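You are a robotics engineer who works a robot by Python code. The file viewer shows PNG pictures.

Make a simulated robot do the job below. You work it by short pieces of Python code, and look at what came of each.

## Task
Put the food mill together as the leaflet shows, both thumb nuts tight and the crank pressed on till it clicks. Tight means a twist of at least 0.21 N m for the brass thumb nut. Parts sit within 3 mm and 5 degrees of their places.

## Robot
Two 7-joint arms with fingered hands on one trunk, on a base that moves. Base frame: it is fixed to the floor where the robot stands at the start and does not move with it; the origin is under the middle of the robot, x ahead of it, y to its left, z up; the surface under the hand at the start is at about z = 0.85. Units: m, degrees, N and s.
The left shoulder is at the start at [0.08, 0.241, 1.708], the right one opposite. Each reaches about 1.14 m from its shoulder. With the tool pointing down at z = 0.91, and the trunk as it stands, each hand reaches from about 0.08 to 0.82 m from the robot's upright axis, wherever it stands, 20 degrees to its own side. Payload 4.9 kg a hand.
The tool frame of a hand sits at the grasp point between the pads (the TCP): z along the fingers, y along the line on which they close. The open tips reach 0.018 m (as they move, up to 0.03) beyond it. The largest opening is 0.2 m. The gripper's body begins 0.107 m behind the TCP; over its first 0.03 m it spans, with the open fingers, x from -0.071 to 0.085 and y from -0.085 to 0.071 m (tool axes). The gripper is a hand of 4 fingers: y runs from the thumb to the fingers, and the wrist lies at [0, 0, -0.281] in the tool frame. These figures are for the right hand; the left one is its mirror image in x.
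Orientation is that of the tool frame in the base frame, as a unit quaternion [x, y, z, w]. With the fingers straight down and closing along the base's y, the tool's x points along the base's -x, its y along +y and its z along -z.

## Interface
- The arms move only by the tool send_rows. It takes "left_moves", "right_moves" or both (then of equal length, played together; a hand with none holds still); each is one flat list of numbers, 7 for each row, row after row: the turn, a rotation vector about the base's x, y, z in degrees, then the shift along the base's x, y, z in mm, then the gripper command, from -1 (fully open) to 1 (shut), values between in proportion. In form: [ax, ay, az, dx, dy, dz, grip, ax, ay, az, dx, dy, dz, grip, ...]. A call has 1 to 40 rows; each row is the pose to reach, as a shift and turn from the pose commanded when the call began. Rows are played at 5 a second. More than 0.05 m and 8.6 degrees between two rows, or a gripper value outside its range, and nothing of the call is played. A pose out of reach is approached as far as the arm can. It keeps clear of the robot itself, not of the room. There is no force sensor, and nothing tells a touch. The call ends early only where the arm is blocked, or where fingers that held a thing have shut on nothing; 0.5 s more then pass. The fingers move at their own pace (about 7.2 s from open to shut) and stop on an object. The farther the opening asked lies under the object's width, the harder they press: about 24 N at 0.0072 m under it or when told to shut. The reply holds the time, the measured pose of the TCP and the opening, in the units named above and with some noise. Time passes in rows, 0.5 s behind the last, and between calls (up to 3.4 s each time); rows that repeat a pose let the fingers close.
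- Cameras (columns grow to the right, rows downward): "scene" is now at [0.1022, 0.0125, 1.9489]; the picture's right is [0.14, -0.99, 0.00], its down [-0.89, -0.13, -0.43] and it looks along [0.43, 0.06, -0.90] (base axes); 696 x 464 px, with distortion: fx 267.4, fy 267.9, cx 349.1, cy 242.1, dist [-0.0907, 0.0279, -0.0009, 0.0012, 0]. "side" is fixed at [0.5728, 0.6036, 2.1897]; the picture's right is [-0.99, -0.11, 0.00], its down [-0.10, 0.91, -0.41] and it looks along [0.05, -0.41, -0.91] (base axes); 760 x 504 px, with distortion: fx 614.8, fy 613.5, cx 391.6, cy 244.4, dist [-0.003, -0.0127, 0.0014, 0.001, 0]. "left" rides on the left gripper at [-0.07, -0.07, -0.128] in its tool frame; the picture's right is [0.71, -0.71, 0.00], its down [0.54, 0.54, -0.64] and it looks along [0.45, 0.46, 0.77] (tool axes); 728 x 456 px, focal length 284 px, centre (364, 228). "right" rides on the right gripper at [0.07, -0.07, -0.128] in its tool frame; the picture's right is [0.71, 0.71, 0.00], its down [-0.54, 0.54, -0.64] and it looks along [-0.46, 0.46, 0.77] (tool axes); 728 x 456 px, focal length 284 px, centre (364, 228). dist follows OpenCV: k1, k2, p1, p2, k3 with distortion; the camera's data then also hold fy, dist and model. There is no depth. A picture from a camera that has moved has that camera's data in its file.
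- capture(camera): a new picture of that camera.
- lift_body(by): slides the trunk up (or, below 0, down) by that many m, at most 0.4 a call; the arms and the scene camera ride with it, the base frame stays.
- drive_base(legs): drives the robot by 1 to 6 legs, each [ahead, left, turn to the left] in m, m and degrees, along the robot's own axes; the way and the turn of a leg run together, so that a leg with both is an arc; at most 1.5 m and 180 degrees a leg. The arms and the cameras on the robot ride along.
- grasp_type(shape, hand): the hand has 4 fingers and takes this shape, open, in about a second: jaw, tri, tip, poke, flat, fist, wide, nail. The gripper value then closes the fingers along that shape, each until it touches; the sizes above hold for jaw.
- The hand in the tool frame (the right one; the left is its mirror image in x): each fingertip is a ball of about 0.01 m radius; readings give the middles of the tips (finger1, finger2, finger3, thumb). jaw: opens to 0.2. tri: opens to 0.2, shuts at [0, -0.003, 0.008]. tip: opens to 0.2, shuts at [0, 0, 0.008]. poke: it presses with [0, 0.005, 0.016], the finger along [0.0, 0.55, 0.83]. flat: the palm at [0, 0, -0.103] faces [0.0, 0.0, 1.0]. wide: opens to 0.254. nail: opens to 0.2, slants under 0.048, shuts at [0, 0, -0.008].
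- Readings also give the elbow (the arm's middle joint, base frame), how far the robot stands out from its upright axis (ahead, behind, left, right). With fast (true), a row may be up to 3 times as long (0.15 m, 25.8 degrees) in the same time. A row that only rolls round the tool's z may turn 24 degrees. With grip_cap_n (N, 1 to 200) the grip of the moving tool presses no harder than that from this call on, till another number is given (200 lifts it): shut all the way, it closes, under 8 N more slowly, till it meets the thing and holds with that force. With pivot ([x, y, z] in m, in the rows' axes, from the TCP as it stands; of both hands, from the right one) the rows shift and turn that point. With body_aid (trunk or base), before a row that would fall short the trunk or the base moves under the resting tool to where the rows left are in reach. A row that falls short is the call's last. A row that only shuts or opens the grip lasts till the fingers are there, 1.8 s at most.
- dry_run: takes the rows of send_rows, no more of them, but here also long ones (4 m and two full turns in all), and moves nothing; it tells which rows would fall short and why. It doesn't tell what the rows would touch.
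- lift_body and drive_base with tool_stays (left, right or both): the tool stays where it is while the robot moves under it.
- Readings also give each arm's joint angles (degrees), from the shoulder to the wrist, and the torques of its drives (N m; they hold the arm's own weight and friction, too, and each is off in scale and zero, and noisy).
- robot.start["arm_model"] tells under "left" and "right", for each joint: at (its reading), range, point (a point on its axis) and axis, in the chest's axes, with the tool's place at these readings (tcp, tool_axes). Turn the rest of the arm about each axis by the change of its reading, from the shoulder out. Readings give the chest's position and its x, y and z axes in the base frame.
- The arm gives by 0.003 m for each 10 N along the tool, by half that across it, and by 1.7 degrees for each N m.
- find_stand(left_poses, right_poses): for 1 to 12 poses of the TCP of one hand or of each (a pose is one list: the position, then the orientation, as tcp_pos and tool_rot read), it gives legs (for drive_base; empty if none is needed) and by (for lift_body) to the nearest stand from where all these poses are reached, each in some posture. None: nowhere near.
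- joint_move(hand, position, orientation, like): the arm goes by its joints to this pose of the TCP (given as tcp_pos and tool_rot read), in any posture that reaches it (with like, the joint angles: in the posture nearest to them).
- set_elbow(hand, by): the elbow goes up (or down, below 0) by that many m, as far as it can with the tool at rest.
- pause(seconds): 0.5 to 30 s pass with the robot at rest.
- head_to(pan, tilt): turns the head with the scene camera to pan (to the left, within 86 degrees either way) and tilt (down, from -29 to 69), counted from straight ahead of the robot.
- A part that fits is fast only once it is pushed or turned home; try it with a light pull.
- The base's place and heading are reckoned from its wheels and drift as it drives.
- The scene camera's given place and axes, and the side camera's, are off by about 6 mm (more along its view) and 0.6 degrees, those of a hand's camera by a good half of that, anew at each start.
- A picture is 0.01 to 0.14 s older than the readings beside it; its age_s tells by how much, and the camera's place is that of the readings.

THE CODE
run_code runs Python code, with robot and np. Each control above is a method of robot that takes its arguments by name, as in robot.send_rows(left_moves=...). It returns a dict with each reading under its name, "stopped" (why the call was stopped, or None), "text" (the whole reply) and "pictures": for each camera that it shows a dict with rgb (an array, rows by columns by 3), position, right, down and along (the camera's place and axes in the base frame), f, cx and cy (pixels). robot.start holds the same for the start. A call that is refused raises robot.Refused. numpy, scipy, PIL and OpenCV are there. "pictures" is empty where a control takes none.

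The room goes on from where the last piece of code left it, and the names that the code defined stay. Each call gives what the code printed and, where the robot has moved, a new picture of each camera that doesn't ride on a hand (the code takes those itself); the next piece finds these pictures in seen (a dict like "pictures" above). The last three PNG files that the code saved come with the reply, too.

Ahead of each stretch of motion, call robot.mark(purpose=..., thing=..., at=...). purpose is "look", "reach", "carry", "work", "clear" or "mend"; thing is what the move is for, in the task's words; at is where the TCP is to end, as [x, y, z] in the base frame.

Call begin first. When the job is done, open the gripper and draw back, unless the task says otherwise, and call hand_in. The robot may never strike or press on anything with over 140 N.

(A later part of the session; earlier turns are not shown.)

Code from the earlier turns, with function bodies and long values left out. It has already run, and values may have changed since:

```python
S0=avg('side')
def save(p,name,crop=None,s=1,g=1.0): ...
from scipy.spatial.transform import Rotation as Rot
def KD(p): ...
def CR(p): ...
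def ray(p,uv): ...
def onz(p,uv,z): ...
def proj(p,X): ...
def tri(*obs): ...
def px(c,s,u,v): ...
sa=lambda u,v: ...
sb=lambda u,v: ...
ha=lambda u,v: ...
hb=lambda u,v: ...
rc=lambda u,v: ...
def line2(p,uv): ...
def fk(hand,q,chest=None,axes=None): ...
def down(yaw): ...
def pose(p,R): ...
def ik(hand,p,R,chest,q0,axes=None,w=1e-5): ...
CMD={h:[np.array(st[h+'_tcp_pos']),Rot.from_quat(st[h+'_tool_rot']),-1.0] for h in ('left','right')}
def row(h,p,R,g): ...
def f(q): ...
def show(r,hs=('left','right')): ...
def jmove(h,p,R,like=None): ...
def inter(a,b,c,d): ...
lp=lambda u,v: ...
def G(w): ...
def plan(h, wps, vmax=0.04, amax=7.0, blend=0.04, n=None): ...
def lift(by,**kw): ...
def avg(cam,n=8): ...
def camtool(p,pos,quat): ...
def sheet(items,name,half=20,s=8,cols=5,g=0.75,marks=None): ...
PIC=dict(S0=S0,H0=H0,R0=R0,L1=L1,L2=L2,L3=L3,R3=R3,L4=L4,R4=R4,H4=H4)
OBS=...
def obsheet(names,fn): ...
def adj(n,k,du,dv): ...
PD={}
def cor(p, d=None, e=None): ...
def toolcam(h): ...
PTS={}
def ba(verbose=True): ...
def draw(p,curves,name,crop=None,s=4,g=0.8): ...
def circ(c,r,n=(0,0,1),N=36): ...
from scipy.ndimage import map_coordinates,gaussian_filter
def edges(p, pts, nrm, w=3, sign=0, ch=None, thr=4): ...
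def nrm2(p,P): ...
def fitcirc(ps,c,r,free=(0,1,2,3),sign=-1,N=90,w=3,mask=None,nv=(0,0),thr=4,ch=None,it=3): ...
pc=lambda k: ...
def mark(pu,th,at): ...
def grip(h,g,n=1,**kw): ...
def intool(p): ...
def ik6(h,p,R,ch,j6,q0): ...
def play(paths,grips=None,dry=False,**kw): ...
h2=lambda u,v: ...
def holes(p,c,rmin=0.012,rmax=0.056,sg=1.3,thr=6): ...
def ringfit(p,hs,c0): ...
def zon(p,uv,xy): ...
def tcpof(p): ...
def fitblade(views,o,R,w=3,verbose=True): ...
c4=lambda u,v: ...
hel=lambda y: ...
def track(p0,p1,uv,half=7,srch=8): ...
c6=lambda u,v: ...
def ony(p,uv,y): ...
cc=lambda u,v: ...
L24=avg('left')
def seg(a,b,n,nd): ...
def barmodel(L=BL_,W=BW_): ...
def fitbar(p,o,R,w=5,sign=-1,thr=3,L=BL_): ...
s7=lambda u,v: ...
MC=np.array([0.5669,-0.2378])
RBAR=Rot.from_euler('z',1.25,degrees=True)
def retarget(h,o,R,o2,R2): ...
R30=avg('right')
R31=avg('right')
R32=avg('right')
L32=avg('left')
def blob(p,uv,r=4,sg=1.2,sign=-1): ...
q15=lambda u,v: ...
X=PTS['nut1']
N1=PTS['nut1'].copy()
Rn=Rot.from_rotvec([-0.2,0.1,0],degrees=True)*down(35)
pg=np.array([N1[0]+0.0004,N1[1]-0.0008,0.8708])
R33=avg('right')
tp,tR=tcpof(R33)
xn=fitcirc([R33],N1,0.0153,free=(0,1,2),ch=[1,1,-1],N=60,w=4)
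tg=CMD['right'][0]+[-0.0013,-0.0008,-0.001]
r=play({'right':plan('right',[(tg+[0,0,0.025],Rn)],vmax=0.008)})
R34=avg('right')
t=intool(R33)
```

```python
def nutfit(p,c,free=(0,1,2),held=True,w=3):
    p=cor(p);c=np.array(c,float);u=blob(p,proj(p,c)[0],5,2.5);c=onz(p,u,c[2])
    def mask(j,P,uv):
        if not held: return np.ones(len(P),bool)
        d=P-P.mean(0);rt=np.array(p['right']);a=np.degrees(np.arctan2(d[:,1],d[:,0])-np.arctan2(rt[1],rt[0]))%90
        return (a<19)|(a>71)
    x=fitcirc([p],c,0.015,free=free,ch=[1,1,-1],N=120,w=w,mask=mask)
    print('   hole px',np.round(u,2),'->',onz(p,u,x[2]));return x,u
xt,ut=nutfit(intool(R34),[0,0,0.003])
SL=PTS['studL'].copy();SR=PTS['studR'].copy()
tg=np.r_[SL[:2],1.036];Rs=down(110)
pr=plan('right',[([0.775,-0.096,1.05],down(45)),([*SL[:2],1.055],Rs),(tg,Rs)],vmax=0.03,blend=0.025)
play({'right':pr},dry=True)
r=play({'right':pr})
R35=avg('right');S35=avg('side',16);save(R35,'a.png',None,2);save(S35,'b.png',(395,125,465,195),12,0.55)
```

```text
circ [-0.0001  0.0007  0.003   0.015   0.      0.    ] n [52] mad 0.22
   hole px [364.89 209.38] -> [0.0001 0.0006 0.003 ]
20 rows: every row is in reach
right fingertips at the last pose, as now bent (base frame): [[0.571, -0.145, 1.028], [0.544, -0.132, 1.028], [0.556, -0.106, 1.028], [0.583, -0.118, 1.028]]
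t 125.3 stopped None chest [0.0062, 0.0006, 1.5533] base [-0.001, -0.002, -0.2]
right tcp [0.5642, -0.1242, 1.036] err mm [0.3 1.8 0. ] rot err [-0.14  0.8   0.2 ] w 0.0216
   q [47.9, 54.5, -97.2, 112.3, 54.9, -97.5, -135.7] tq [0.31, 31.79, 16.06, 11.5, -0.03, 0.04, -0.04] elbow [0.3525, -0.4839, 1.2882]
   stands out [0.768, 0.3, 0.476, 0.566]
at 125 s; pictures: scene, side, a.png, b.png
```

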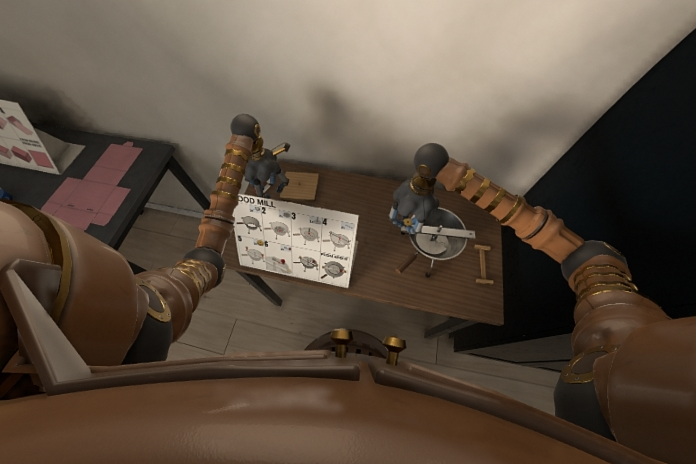

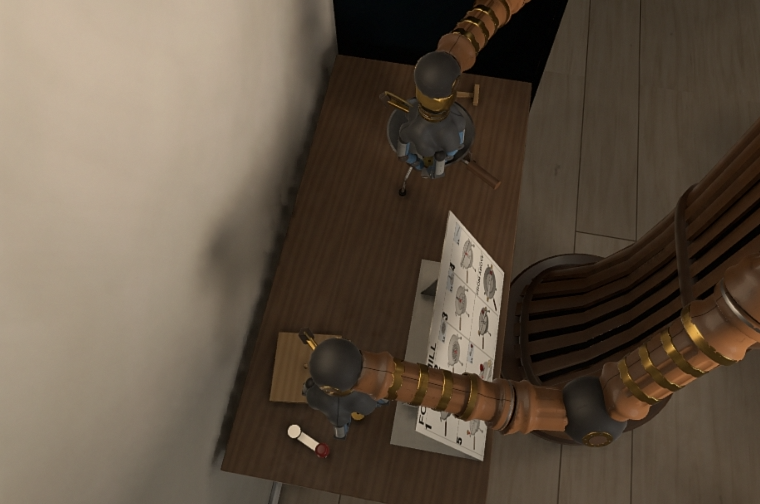

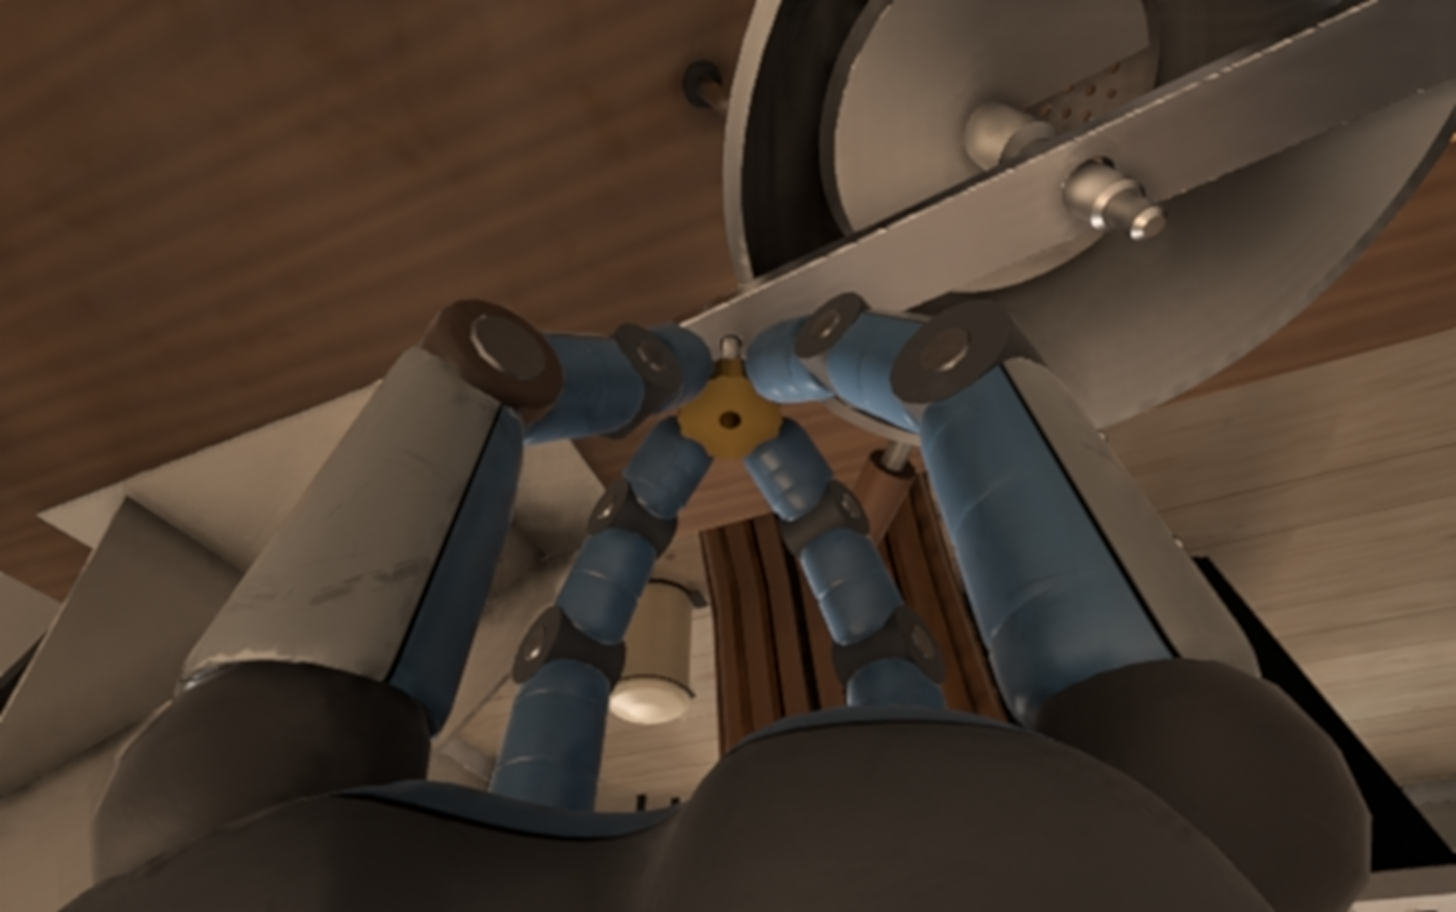

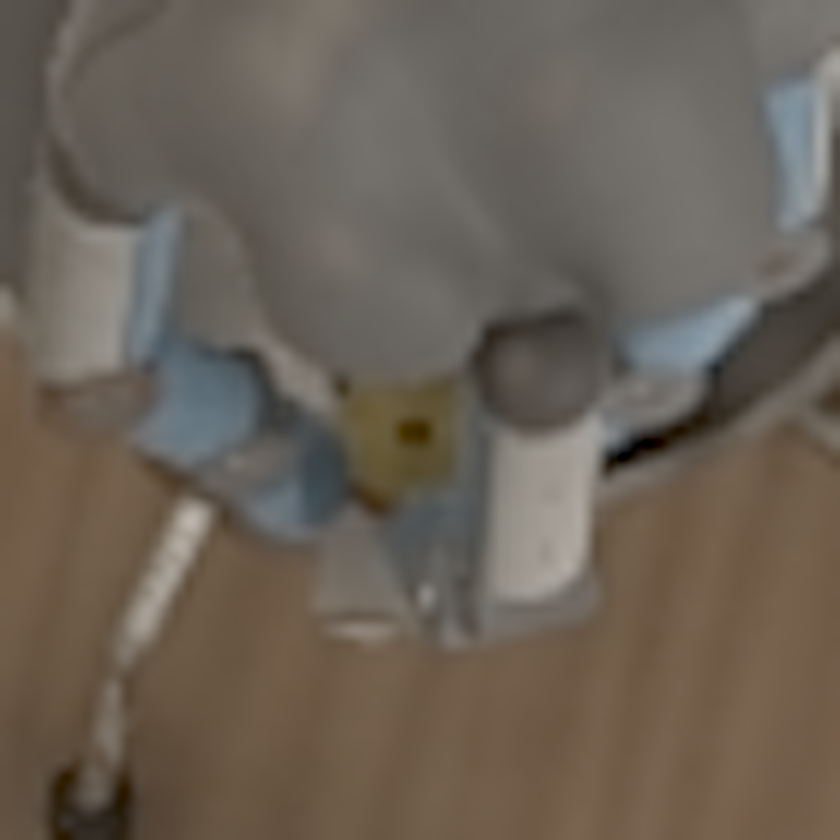

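```python
PIC.update(R35=R35,S35=S35,R30=R30)
OBS['shaft3']=dict(R35=h2(1151,224),R31=h2(724,346),R30=px((115,120),3.2,790,419))
OBS['stand']['R35']=h2(36,515)
xt,ut=nutfit(intool(R35),[0,0,0.003])
OBS['nutH']=dict(R35=ut,S35=blob(S35,px((395,125),12,414,430),1.5,0.8))
ba(['shaft3','studL','studR','nutH','stand']);print(PD['R35'].round(2))
SL=PTS['studL'].copy();SR=PTS['studR'].copy()
p=pc('R35');x,u=nutfit(p,PTS['nutH']);print(tcpof(R35)[0],(tcpof(R35)[1]*Rs.inv()).as_rotvec(degrees=True))
bar=lambda z:np.vstack([np.linspace((SL+SR)/2*[1,1,0]+RBAR.apply([s*0.0141,-0.127,z]),(SL+SR)/2*[1,1,0]+RBAR.apply([s*0.0141,0.127,z]),80) for s in(-1,1)])
draw(p,[circ([*SL[:2],0.9945],0.003,N=16),(circ([*SL[:2],0.9945],0.004,N=16),(0,150,255)),(circ(SL,0.0025,N=16),(255,0,0)),bar(0.9945)],'a.png',(330,140,400,235),10,0.7)
draw(p,[circ(PTS['shaft3'],0.0025,N=16),bar(0.9945),circ([*MC,0.9855],0.1033,N=90)],'b.png',(330,0,728,235),3.5,0.7)
```

```text
circ [-0.0021  0.0026  0.0073  0.015   0.      0.    ] n [49] mad 0.33
   hole px [365.49 209.48] -> [-0.0019  0.0032  0.0073]
left [-0.11  0.13 -8.45 -0.03 -0.22 -0.2 ] sd [0.38 0.44 0.66 0.08 0.07 0.06]
right [-0.96  3.42  0.08  0.07  0.39  0.37] sd [0.36 0.42 0.62 0.08 0.07 0.06]
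scene [ 1.1   0.44 -5.18 -0.25  0.33 -0.09] sd [2.94 2.76 1.74 0.16 0.15 0.1 ]
side [-1.07 -1.62 10.6   0.05  0.46  0.1 ] sd [3.04 2.73 1.5  0.11 0.12 0.06]
studL [ 0.5635 -0.126   1.0069] [0.4 0.4 0.7] {'S0': 0.3, 'H0': 0.5, 'R0': 0.4, 'R8': 0.3, 'R9': 0.6, 'R11': 0.0, 'L19': 0.2}
studR [ 0.5691 -0.3504  1.0061] [0.3 0.4 0.7] {'S0': 0.4, 'H0': 0.4, 'R9': 0.9, 'R11': 0.3, 'R15': 0.2, 'L19': 0.5, 'R23': 0.2}
stand [0.5561 0.031  0.8605] [0.5 1.4 1.9] {'L19': 0.8, 'R14': 0.2, 'R9': 0.6, 'R0': 0.9, 'L23': 0.2, 'R27': 0.7, 'R32': 8.1, 'R35': 242.4}
shaft3 [ 0.568  -0.2384  1.0264] [0.5 0.4 0.9] {'R35': 0.2, 'R31': 0.4, 'R30': 0.2}
nutH [ 0.5631 -0.1257  1.0329] [0.8 0.6 1.3] {'R35': 0.1, 'S35': 0.2}
[ 1.34 -0.72  1.09  0.14  0.22  0.12]
  circ [ 0.5603 -0.1237  1.028   0.015   0.      0.    ] n [49] mad 0.32
   hole px [365.49 209.51] -> [ 0.5598 -0.1242  1.028 ]
[ 0.5645 -0.1229  1.0362] [-0.0869  0.6507  0.1387]
at 125 s; pictures: a.png, b.png
```

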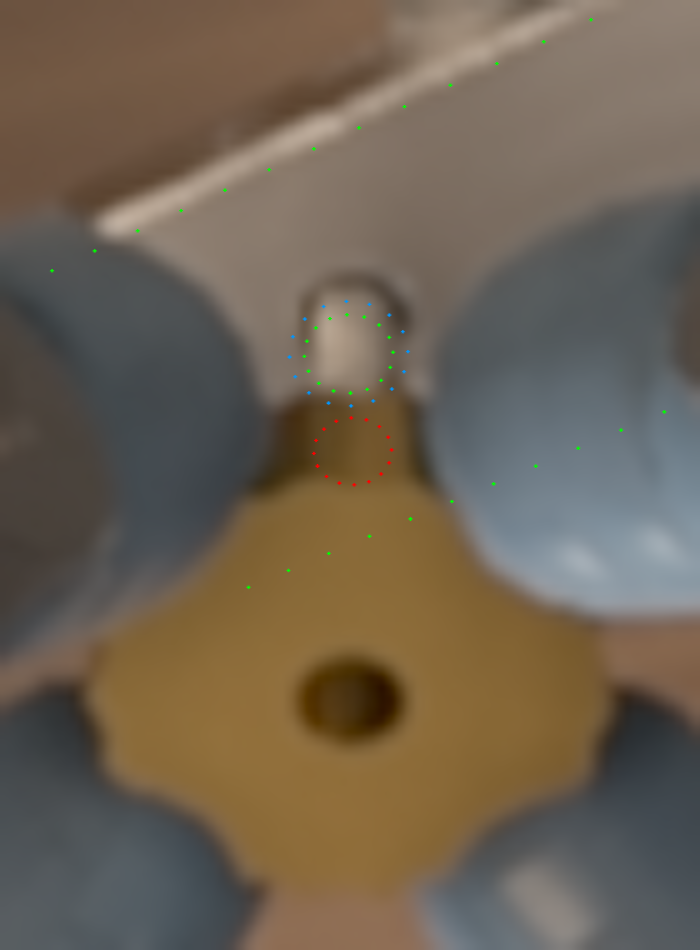

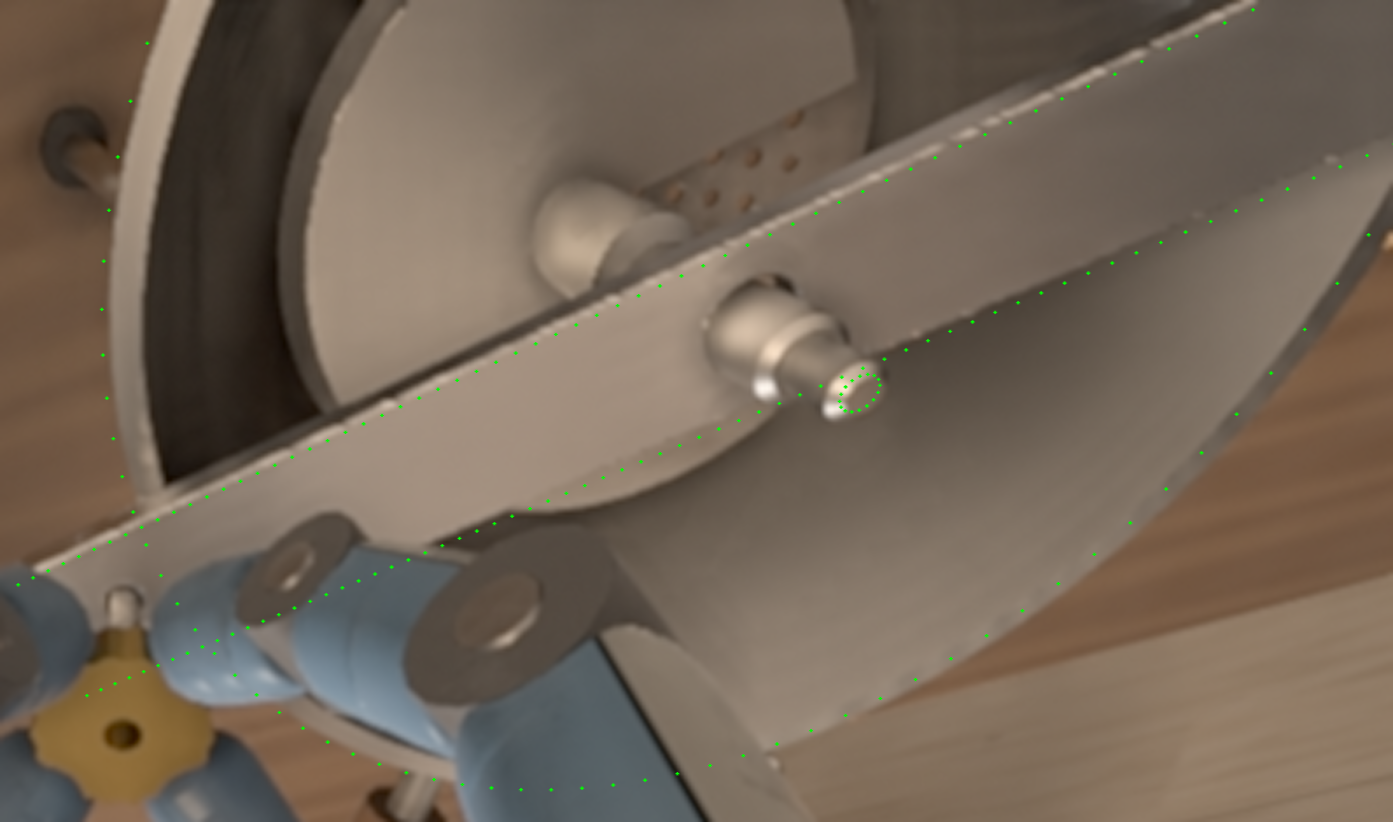

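```python
OBS['stand2']=dict(R35=OBS['stand'].pop('R35'),L32=h2(765,451),L24=q15(565,216))
ba(['shaft3','studL','studR','nutH','stand','stand2','nut1']);print(PD['R35'].round(2))
SL=PTS['studL'].copy();SR=PTS['studR'].copy()
p=pc('R35');print('nut top',onz(p,ut,1.0332))
xrr=fitcirc([pc('R30'),pc('R31'),pc('L19'),pc('R9'),p],[*MC,0.9855],0.1033,w=3)
xrr=fitcirc([p],xrr[:3],xrr[3],free=(0,1),w=3)
ZB=xrr[2]+0.0084
draw(p,[circ([*SL[:2],ZB],0.003,N=16),(circ([*SL[:2],ZB],0.004,N=16),(0,150,255)),(circ(SL,0.0025,N=16),(255,0,0)),bar(ZB)],'a.png',(330,140,400,235),10,0.7)
draw(p,[circ(PTS['shaft3'],0.0025,N=16),bar(ZB),circ(xrr[:3],0.1033,N=90)],'b.png',(330,0,728,235),3.5,0.7)
```

```text
left [-0.09 -0.48 -7.49 -0.04 -0.2  -0.26] sd [0.36 0.43 0.61 0.08 0.06 0.06]
right [-0.36  2.16  0.86 -0.15  0.21  0.2 ] sd [0.31 0.4  0.57 0.07 0.06 0.05]
scene [ 0.77  0.34 -4.39 -0.26  0.35 -0.1 ] sd [2.92 2.72 1.72 0.16 0.15 0.1 ]
side [-1.19 -0.12 12.32  0.08  0.45  0.09] sd [3.01 2.67 1.46 0.11 0.12 0.06]
nut1 [ 0.795  -0.0932  0.867 ] [0.4 0.4 0.8] {'S0': 0.1, 'H0': 0.4, 'R0': 0.1, 'R3': 0.5, 'L3': 0.3, 'L2': 0.2, 'H4': 0.2, 'R14': 0.3, 'L23': 0.2, 'R27': 0.5, 'R32': 0.1, 'R31': 0.1}
studL [ 0.5638 -0.1258  1.0047] [0.3 0.3 0.7] {'S0': 0.1, 'H0': 0.4, 'R0': 0.6, 'R8': 0.2, 'R9': 0.4, 'R11': 0.1, 'L19': 0.1}
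studR [ 0.5689 -0.3503  1.0054] [0.3 0.4 0.6] {'S0': 0.7, 'H0': 0.4, 'R9': 1.0, 'R11': 0.3, 'R15': 0.2, 'L19': 0.4, 'R23': 0.2}
stand [0.557  0.0339 0.8537] [0.4 0.6 0.9] {'L19': 0.3, 'R14': 0.3, 'R9': 0.2, 'R0': 0.5, 'L23': 0.5, 'R27': 0.1, 'R32': 0.2}
shaft3 [ 0.5678 -0.2376  1.0251] [0.4 0.4 0.8] {'R35': 0.1, 'R31': 0.2, 'R30': 0.2}
nutH [ 0.5635 -0.1242  1.0336] [0.8 0.5 1.2] {'R35': 0.1, 'S35': 0.2}
stand2 [0.5864 0.4519 0.8557] [0.9 1.  1.6] {'R35': 0.1, 'L32': 0.3, 'L24': 0.3}
[ 0.45  0.12 -0.36 -0.01  0.01 -0.  ]
nut top [ 0.5633 -0.1241  1.0332]
  circ [ 0.5668 -0.2378  0.9857  0.1037  0.      0.    ] n [48, 60, 53, 32, 30] mad 0.29
  circ [ 0.5668 -0.2377  0.9857  0.1037  0.      0.    ] n [30] mad 0.13
at 125 s; pictures: a.png, b.png
```

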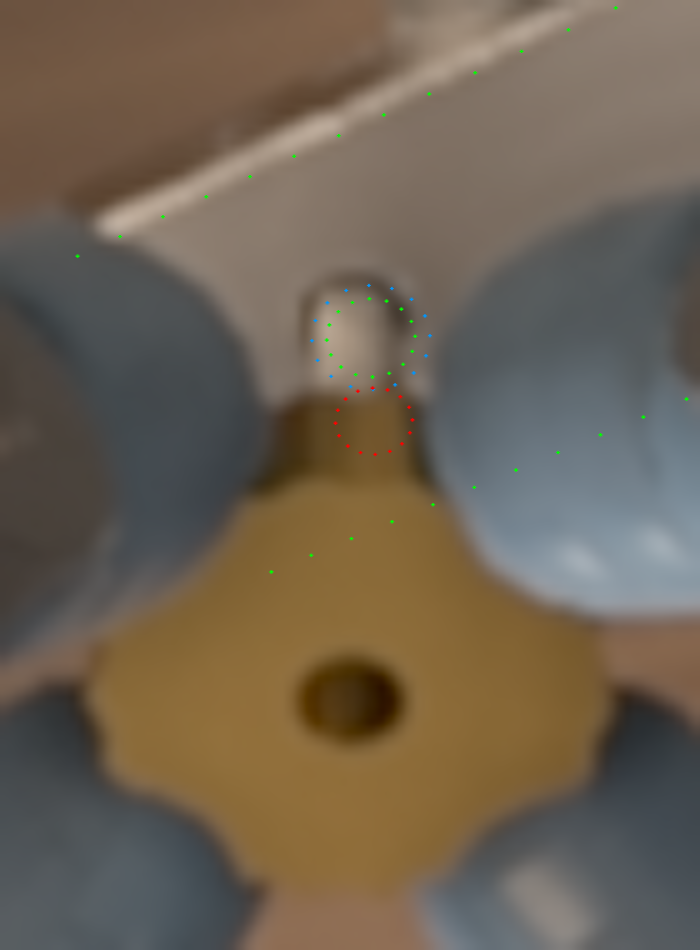

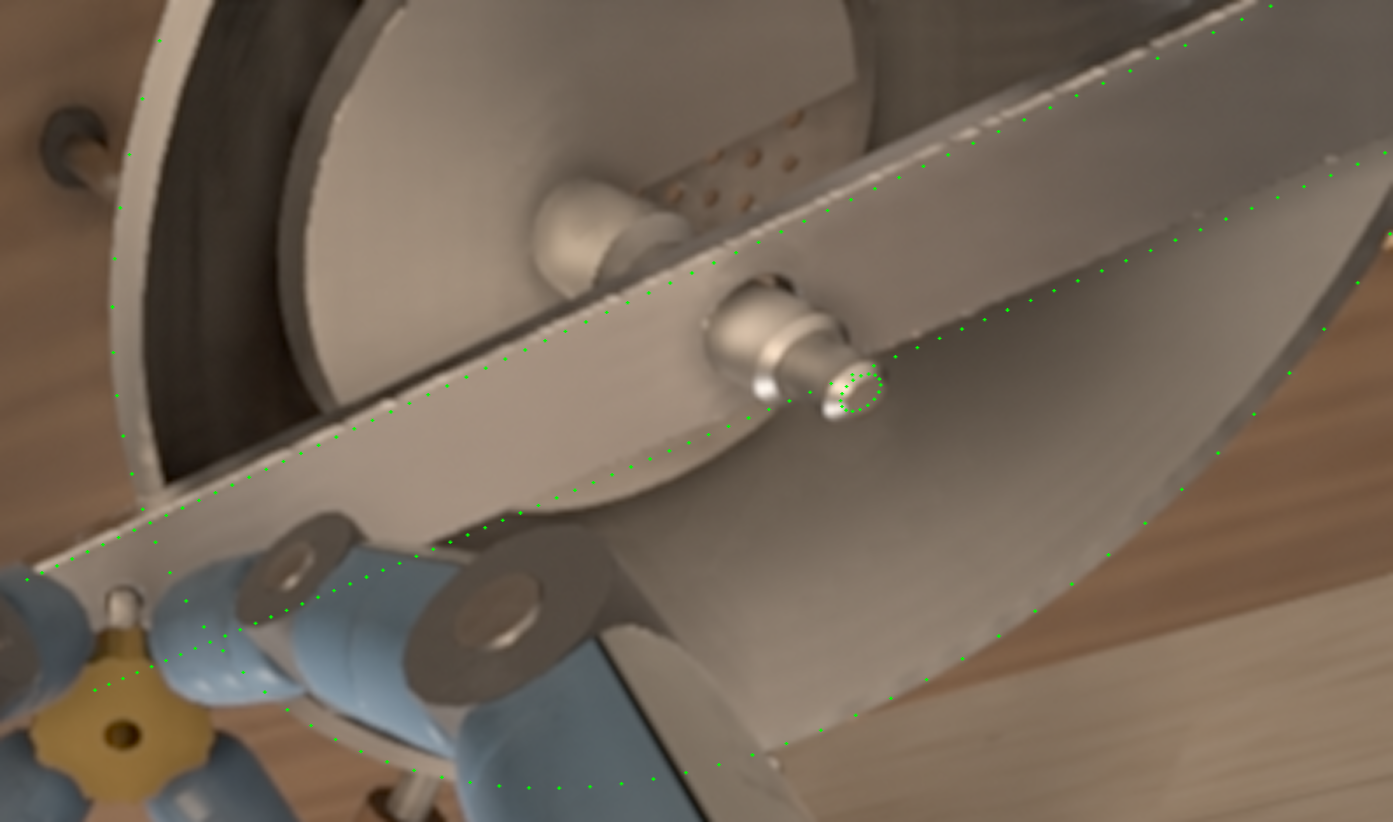

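```python
Rs=Rot.from_rotvec([0.1,-0.65,0],degrees=True)*CMD['right'][1]
tg=CMD['right'][0]+[0.0013,-0.0008,-0.0138]
r=play({'right':plan('right',[(tg+[0,0,0.007],Rs),(tg,Rs)],vmax=0.0025,blend=0.002)});print(r['right_fingertips'])
R36=avg('right');S36=avg('side',16);save(R36,'a.png',(300,140,430,260),8,0.7)
def nutstate(h,p,ref=None):
    tp,tR=tcpof(p);t=intool(p);u=blob(t,(365,212),9,2.5)
    print('tcp',tp,'err',(1000*(tp-CMD[h][0])).round(1),'tilt',np.degrees(tR.apply([0,0,1])[:2]).round(2),'hole px',np.round(u,2));return tp,u
tp,u=nutstate('right',R36)
print(tri((cor(R36),u),(cor(S36),blob(S36,proj(cor(S36),tp-[0,0,0.003])[0],1.5,0.8))))
```

```text
t 127.1 stopped None chest [0.0062, 0.0005, 1.5533] base [-0.001, -0.002, -0.2]
right tcp [0.5661, -0.1265, 1.0219] err mm [ 0.9  0.3 -0.3] rot err [ 0.02  0.42 -0.05] w 0.0216
   q [48.6, 54.0, -98.5, 111.8, 53.2, -95.9, -136.2] tq [1.02, 30.31, 14.69, 11.88, 0.02, 0.13, -0.08] elbow [0.3473, -0.4826, 1.2873]
   stands out [0.768, 0.3, 0.476, 0.567]
[[0.0213, -0.0002, 0.0077], [-0.0007, 0.0208, 0.0079], [-0.0202, -0.0002, 0.0077], [-0.0005, -0.0202, 0.0075]]
tcp [ 0.5665 -0.1259  1.023 ] err [1.3 0.9 0.8] tilt [ 0.19 -0.06] hole px [365.3 209.5]
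(array([ 0.5661, -0.1267,  1.0203]), [np.float64(0.2), np.float64(0.2)])
at 127 s; pictures: scene, side, a.png
```

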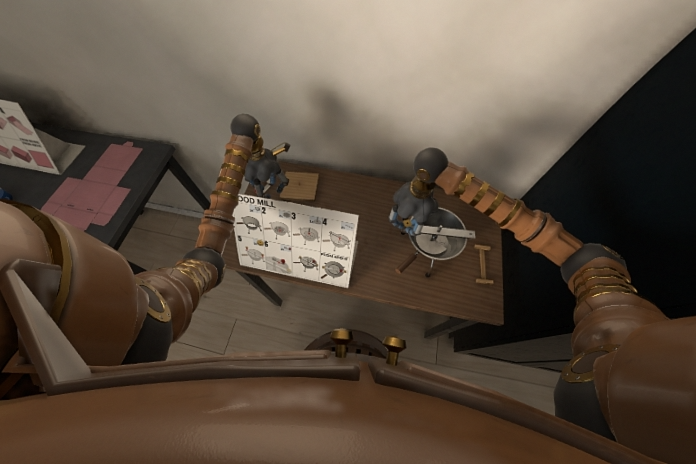

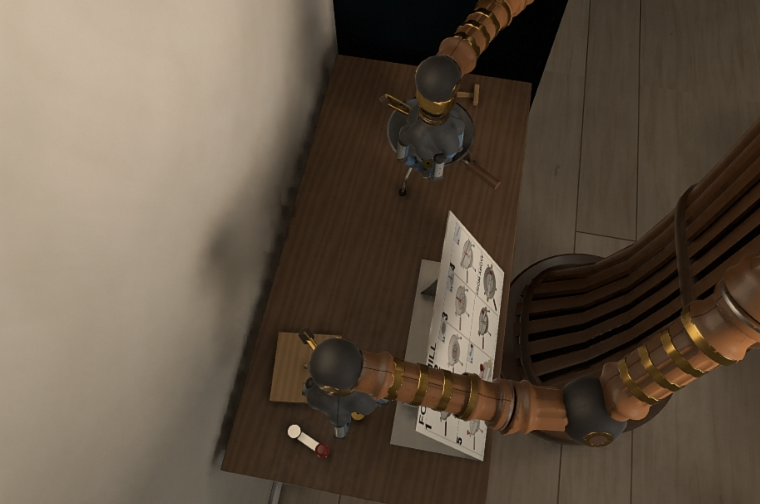

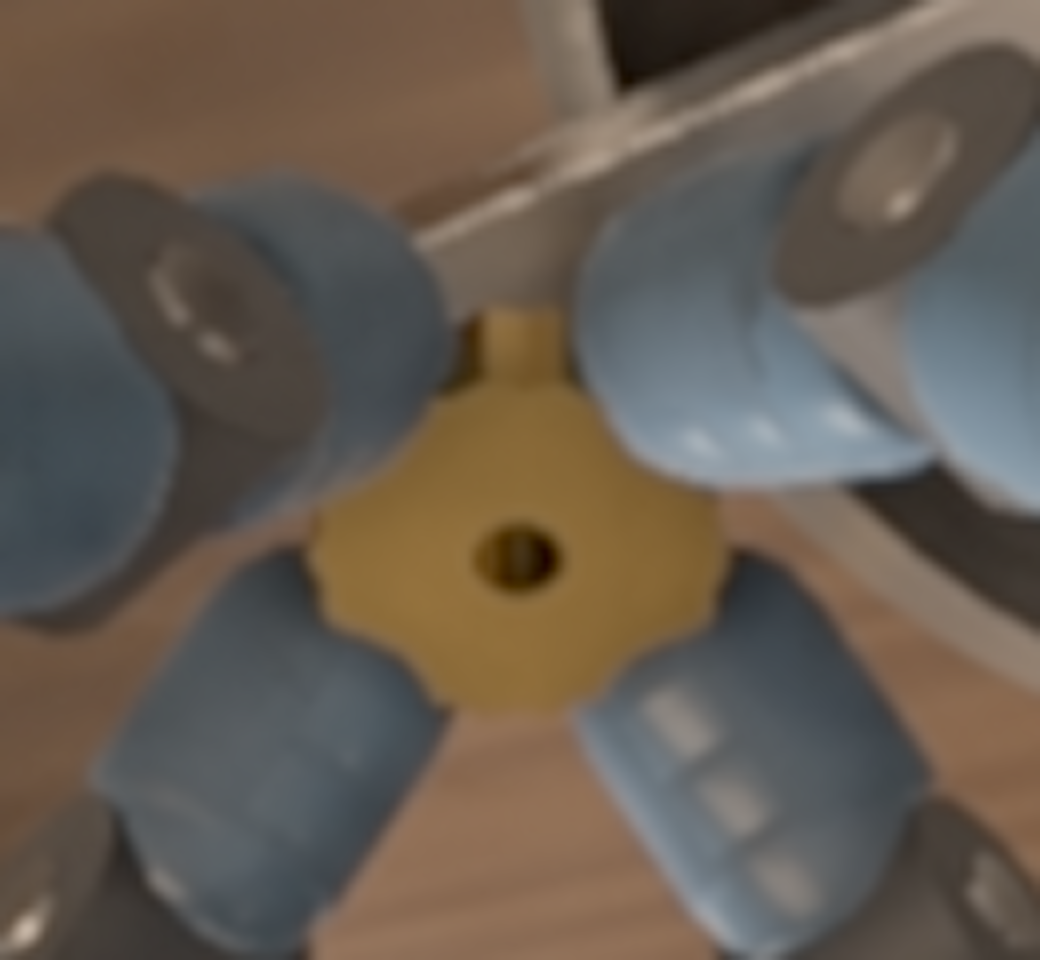

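```python
def lineoff(p,A,B,nd,z=None,w=4,sign=0,n=40,thr=2):
    P=np.linspace(A,B,n);a=proj(p,P);t=a[-1]-a[0];m=np.array([t[1],-t[0]])/np.linalg.norm(t)
    if (proj(p,P[0]+1e-3*np.array(nd))[0]-a[0])@m<0:m=-m
    uv,ok=edges(p,P,np.tile(m,(n,1)),w,sign,None,thr)
    return np.array([(onz(p,u,P[0][2])-q)@nd for u,q,k in zip(uv,P,ok) if k])
def millref(p,shaft_guess=None):
    p=cor(p);x=fitcirc([p],[0.5668,-0.2378,0.9857],0.1037,free=(0,1),w=3.5)
    return x[:2]-[0.5668,-0.2378]
for P_,k in ((R35,'35'),(R36,'36')):
    d=millref(P_);tp,tR=tcpof(P_);us=OBS['shaft3']['R35'] if k=='35' else None
    print(k,'rim offset',(1000*d).round(1),'nut rel mill',tp[:2]+tR.apply([0.0002,0.0007,0.003])[:2]-d)
u0=proj(cor(R36),PTS['shaft3'])[0]
draw(R36,[circ(PTS['shaft3'],0.0025,N=16),bar(ZB),circ([0.5668,-0.2378,0.9857],0.1037,N=90)],'b.png',(330,30,640,235),4.5,0.7)
draw(R35,[circ(PTS['shaft3'],0.0025,N=16),bar(ZB),circ([0.5668,-0.2378,0.9857],0.1037,N=90)],'a.png',(330,30,640,235),4.5,0.7)
draw(S36,[np.array([[0.5643,-0.1254,z] for z in (1.0203,)])],'c.png',(410,145,450,185),20,0.55)
```

```text
circ [ 0.5673 -0.2373  0.9857  0.1037  0.      0.    ] n [30] mad 0.1
35 rim offset [0.5 0.5] nut rel mill [ 0.5634 -0.1238]
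  circ [ 0.5676 -0.2389  0.9857  0.1037  0.      0.    ] n [32] mad 0.25
36 rim offset [ 0.8 -1.1] nut rel mill [ 0.5651 -0.1252]
at 127 s; pictures: b.png, a.png, c.png
```

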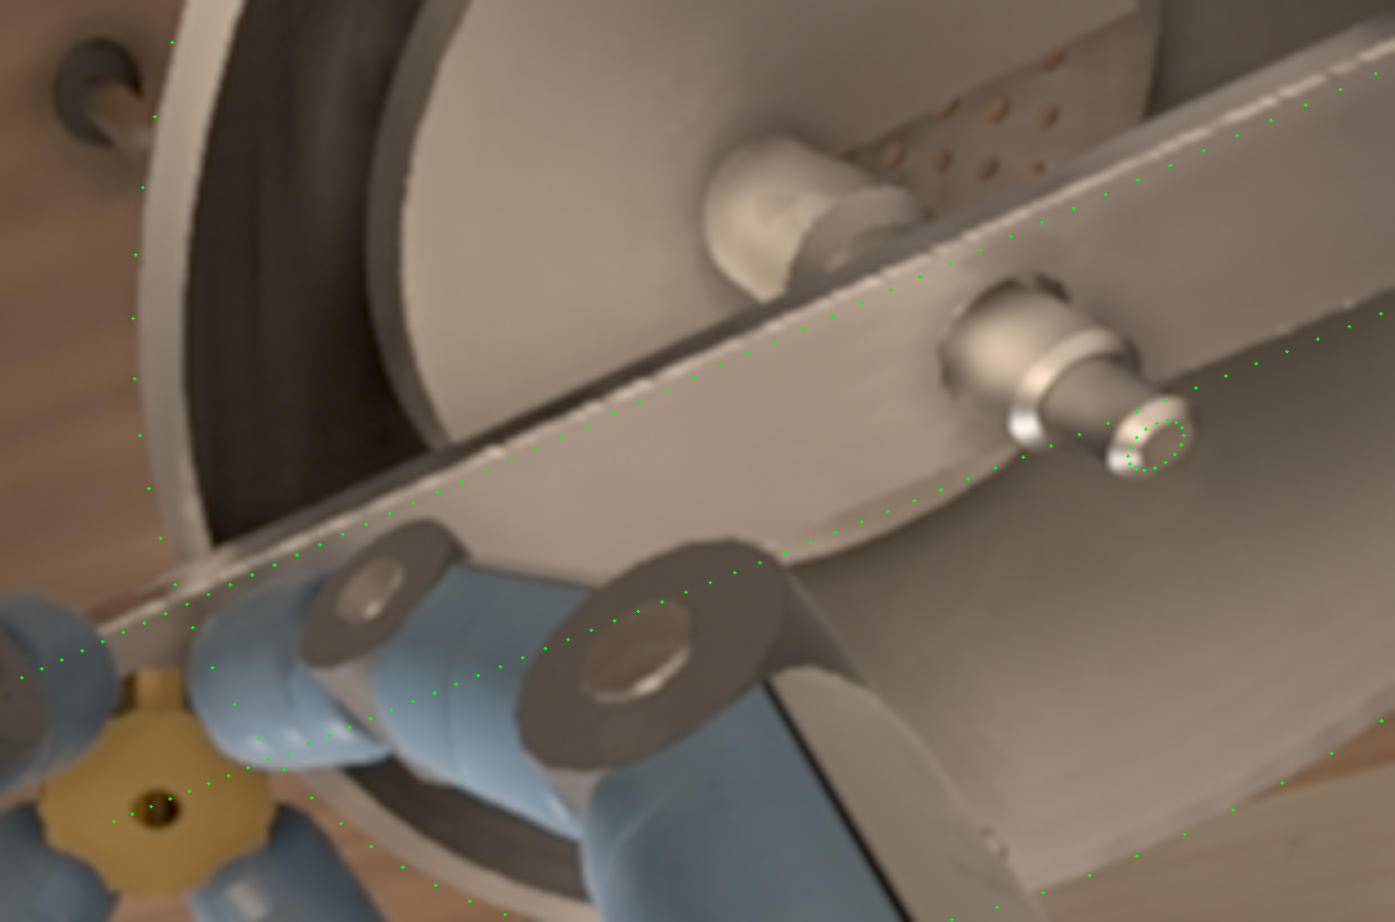

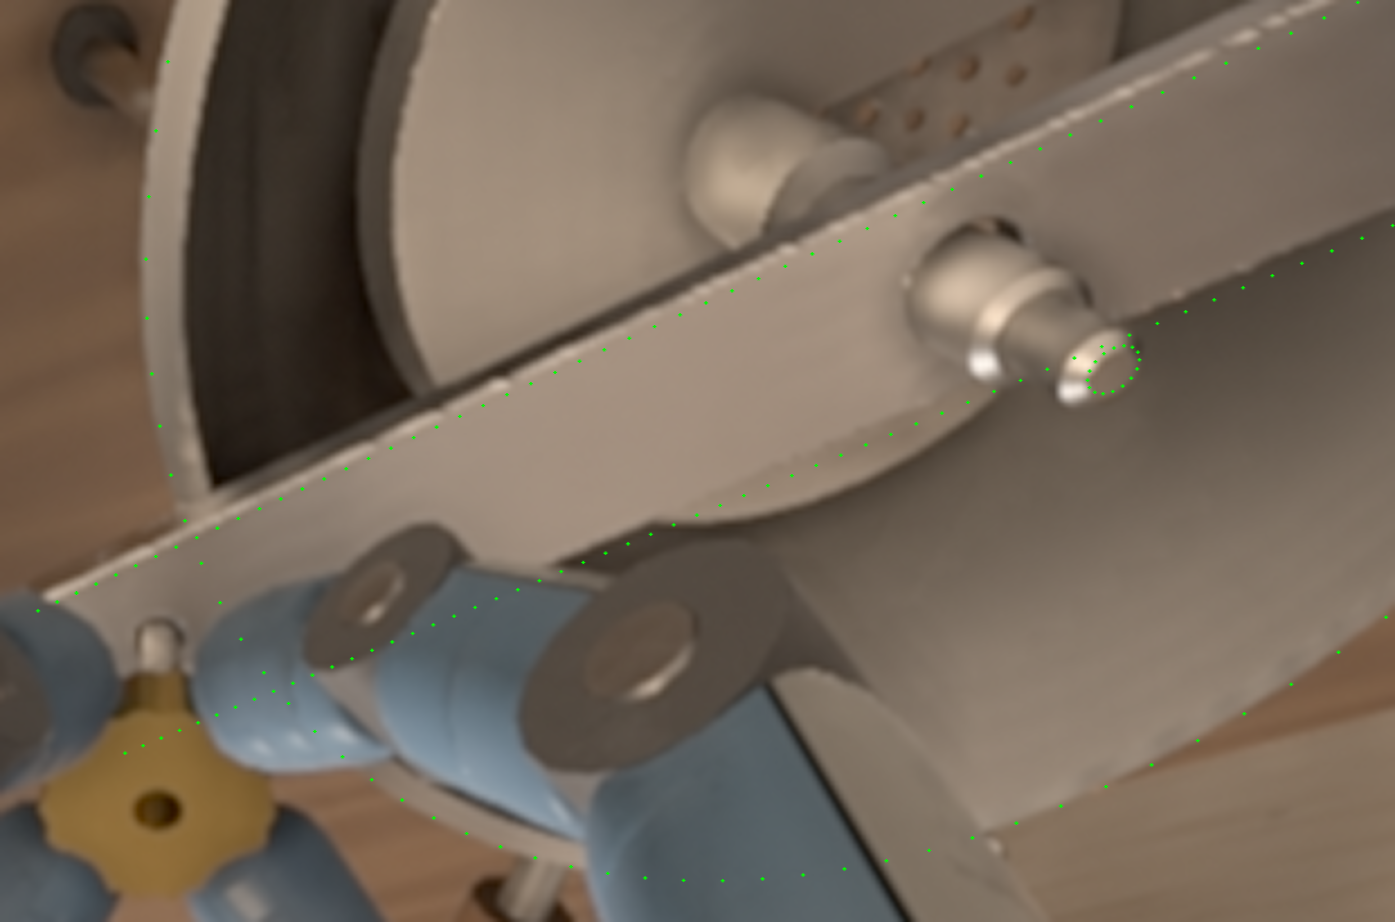

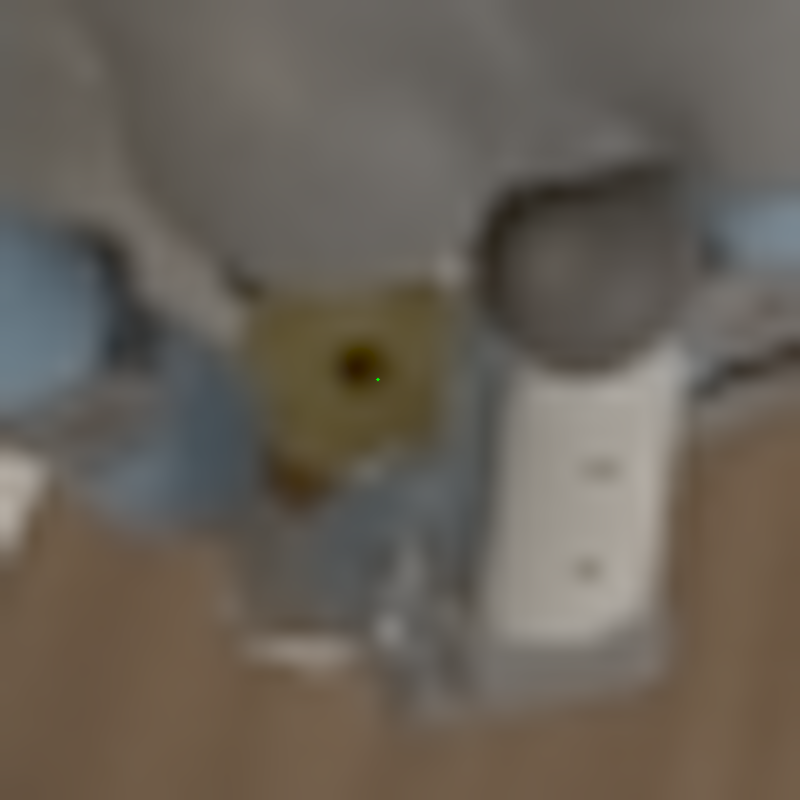

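```python
tg=CMD['right'][0]+[-0.0009,0.0003,-0.003]
r=play({'right':[(tg+[0,0,0.0027],Rs),(tg+[0,0,0.002],Rs),(tg+[0,0,0.001],Rs),(tg,Rs)]});print(r['right_fingertips'])
R37=avg('right');S37=avg('side',16);save(R37,'a.png',(300,140,430,260),8,0.7)
tp,u=nutstate('right',R37);d=millref(R37);print('nut rel mill',tp[:2]+tcpof(R37)[1].apply([0.0002,0.0007,0.003])[:2]-d)
print(tri((cor(R37),u),(cor(S37),blob(S37,proj(cor(S37),tp-[0,0,0.003])[0],1.5,0.8))))
```

```text
t 128.3 stopped None chest [0.0061, 0.0005, 1.5533] base [-0.001, -0.002, -0.2]
right tcp [0.5644, -0.1254, 1.0204] err mm [0.1 1.1 1.2] rot err [ 0.02  0.42 -0.05] w 0.0216
   q [48.6, 53.8, -98.9, 111.6, 52.9, -95.7, -136.2] tq [-0.02, 30.78, 15.86, 12.23, -0.04, 0.4, -0.08] elbow [0.3476, -0.4797, 1.2852]
   stands out [0.768, 0.3, 0.476, 0.566]
[[0.0213, -0.0002, 0.0077], [-0.0007, 0.0208, 0.0079], [-0.0202, -0.0002, 0.0077], [-0.0005, -0.0202, 0.0075]]
tcp [ 0.565  -0.1249  1.0201] err [0.7 1.6 0.9] tilt [ 0.26 -0.01] hole px [365.1 209.5]
  circ [ 0.5667 -0.2383  0.9857  0.1037  0.      0.    ] n [30] mad 0.1
nut rel mill [ 0.5646 -0.1248]
(array([ 0.5642, -0.1256,  1.0171]), [np.float64(0.0), np.float64(0.0)])
at 128 s; pictures: scene, side, a.png
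```

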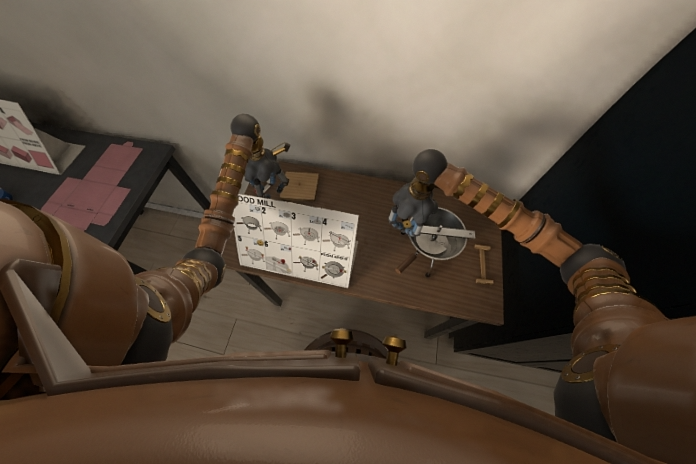

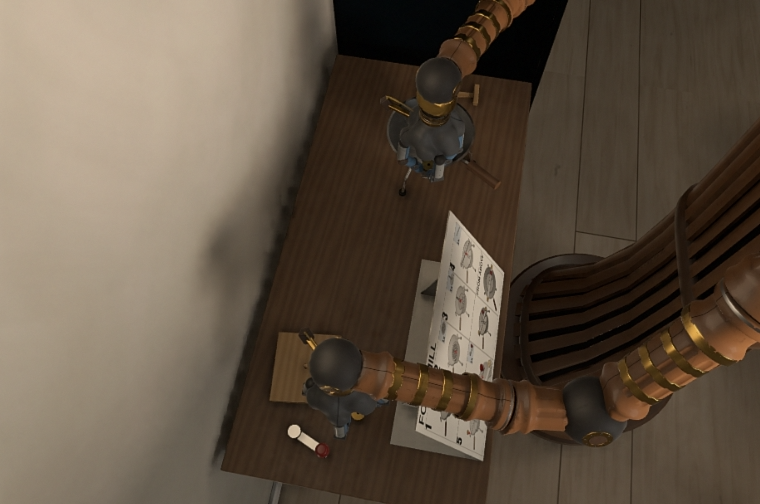

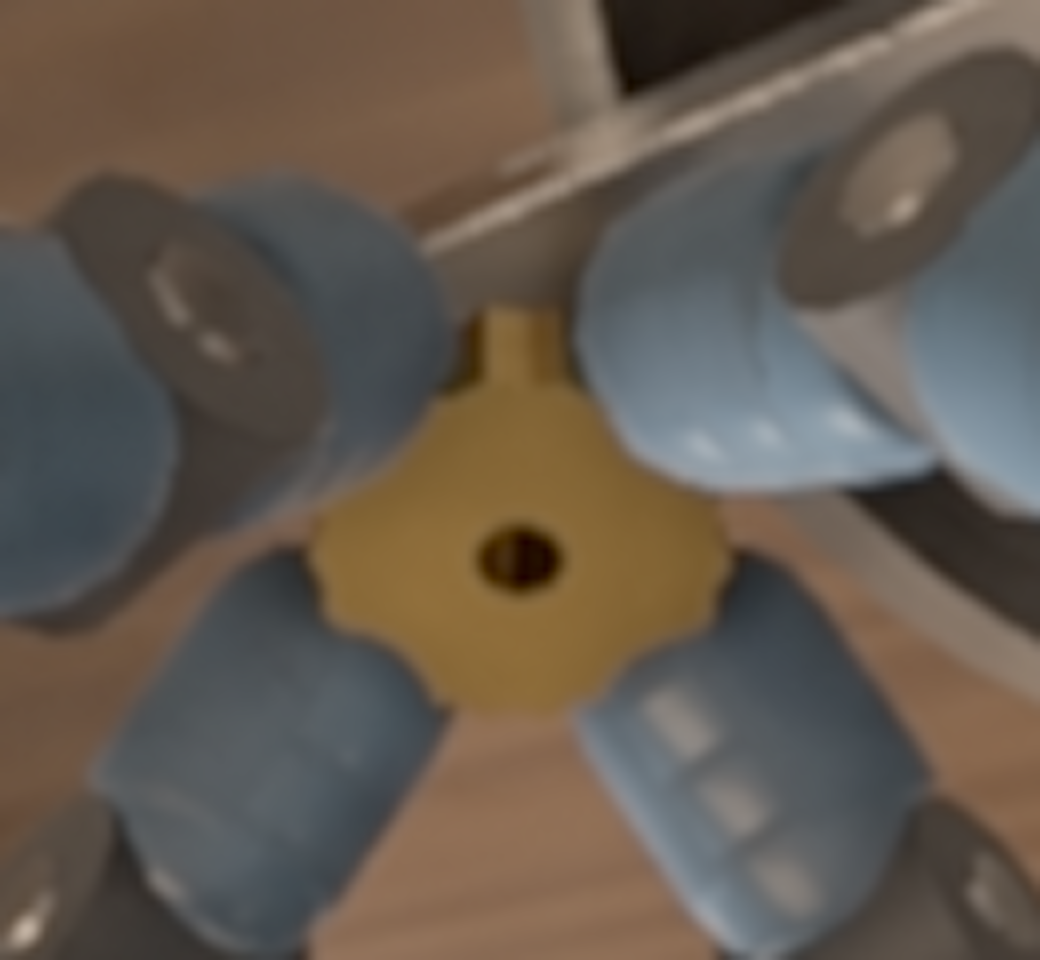

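```python
tg=CMD['right'][0]+[0,0,-0.003]
r=play({'right':[(tg+[0,0,0.002],Rs),(tg+[0,0,0.001],Rs),(tg,Rs)]});print(r['right_fingertips'])
R38=avg('right');S38=avg('side',16);save(R38,'a.png',(300,140,430,260),8,0.7)
tp,u=nutstate('right',R38)
print(tri((cor(R38),u),(cor(S38),blob(S38,proj(cor(S38),tp-[0,0,0.003])[0],1.5,0.8))))
```

```text
t 129.1 stopped None chest [0.0059, 0.0003, 1.5533] base [-0.001, -0.002, -0.2]
right tcp [0.5637, -0.126, 1.0154] err mm [-0.6  0.5 -0.8] rot err [ 0.02  0.42 -0.05] w 0.0216
   q [48.7, 53.7, -99.1, 111.4, 52.7, -95.4, -136.3] tq [-0.21, 31.8, 16.59, 12.85, -0.18, 0.52, -0.01] elbow [0.347, -0.4816, 1.2852]
   stands out [0.768, 0.3, 0.476, 0.566]
[[0.0213, -0.0002, 0.0077], [-0.0007, 0.0208, 0.0079], [-0.0202, -0.0002, 0.0077], [-0.0005, -0.0202, 0.0075]]
tcp [ 0.5637 -0.1242  1.0156] err [-0.5  2.2 -0.6] tilt [ 0.22 -0.13] hole px [366.   209.65]
(array([ 0.5635, -0.1258,  1.014 ]), [np.float64(0.1), np.float64(0.1)])
at 129 s; pictures: scene, side, a.png
```

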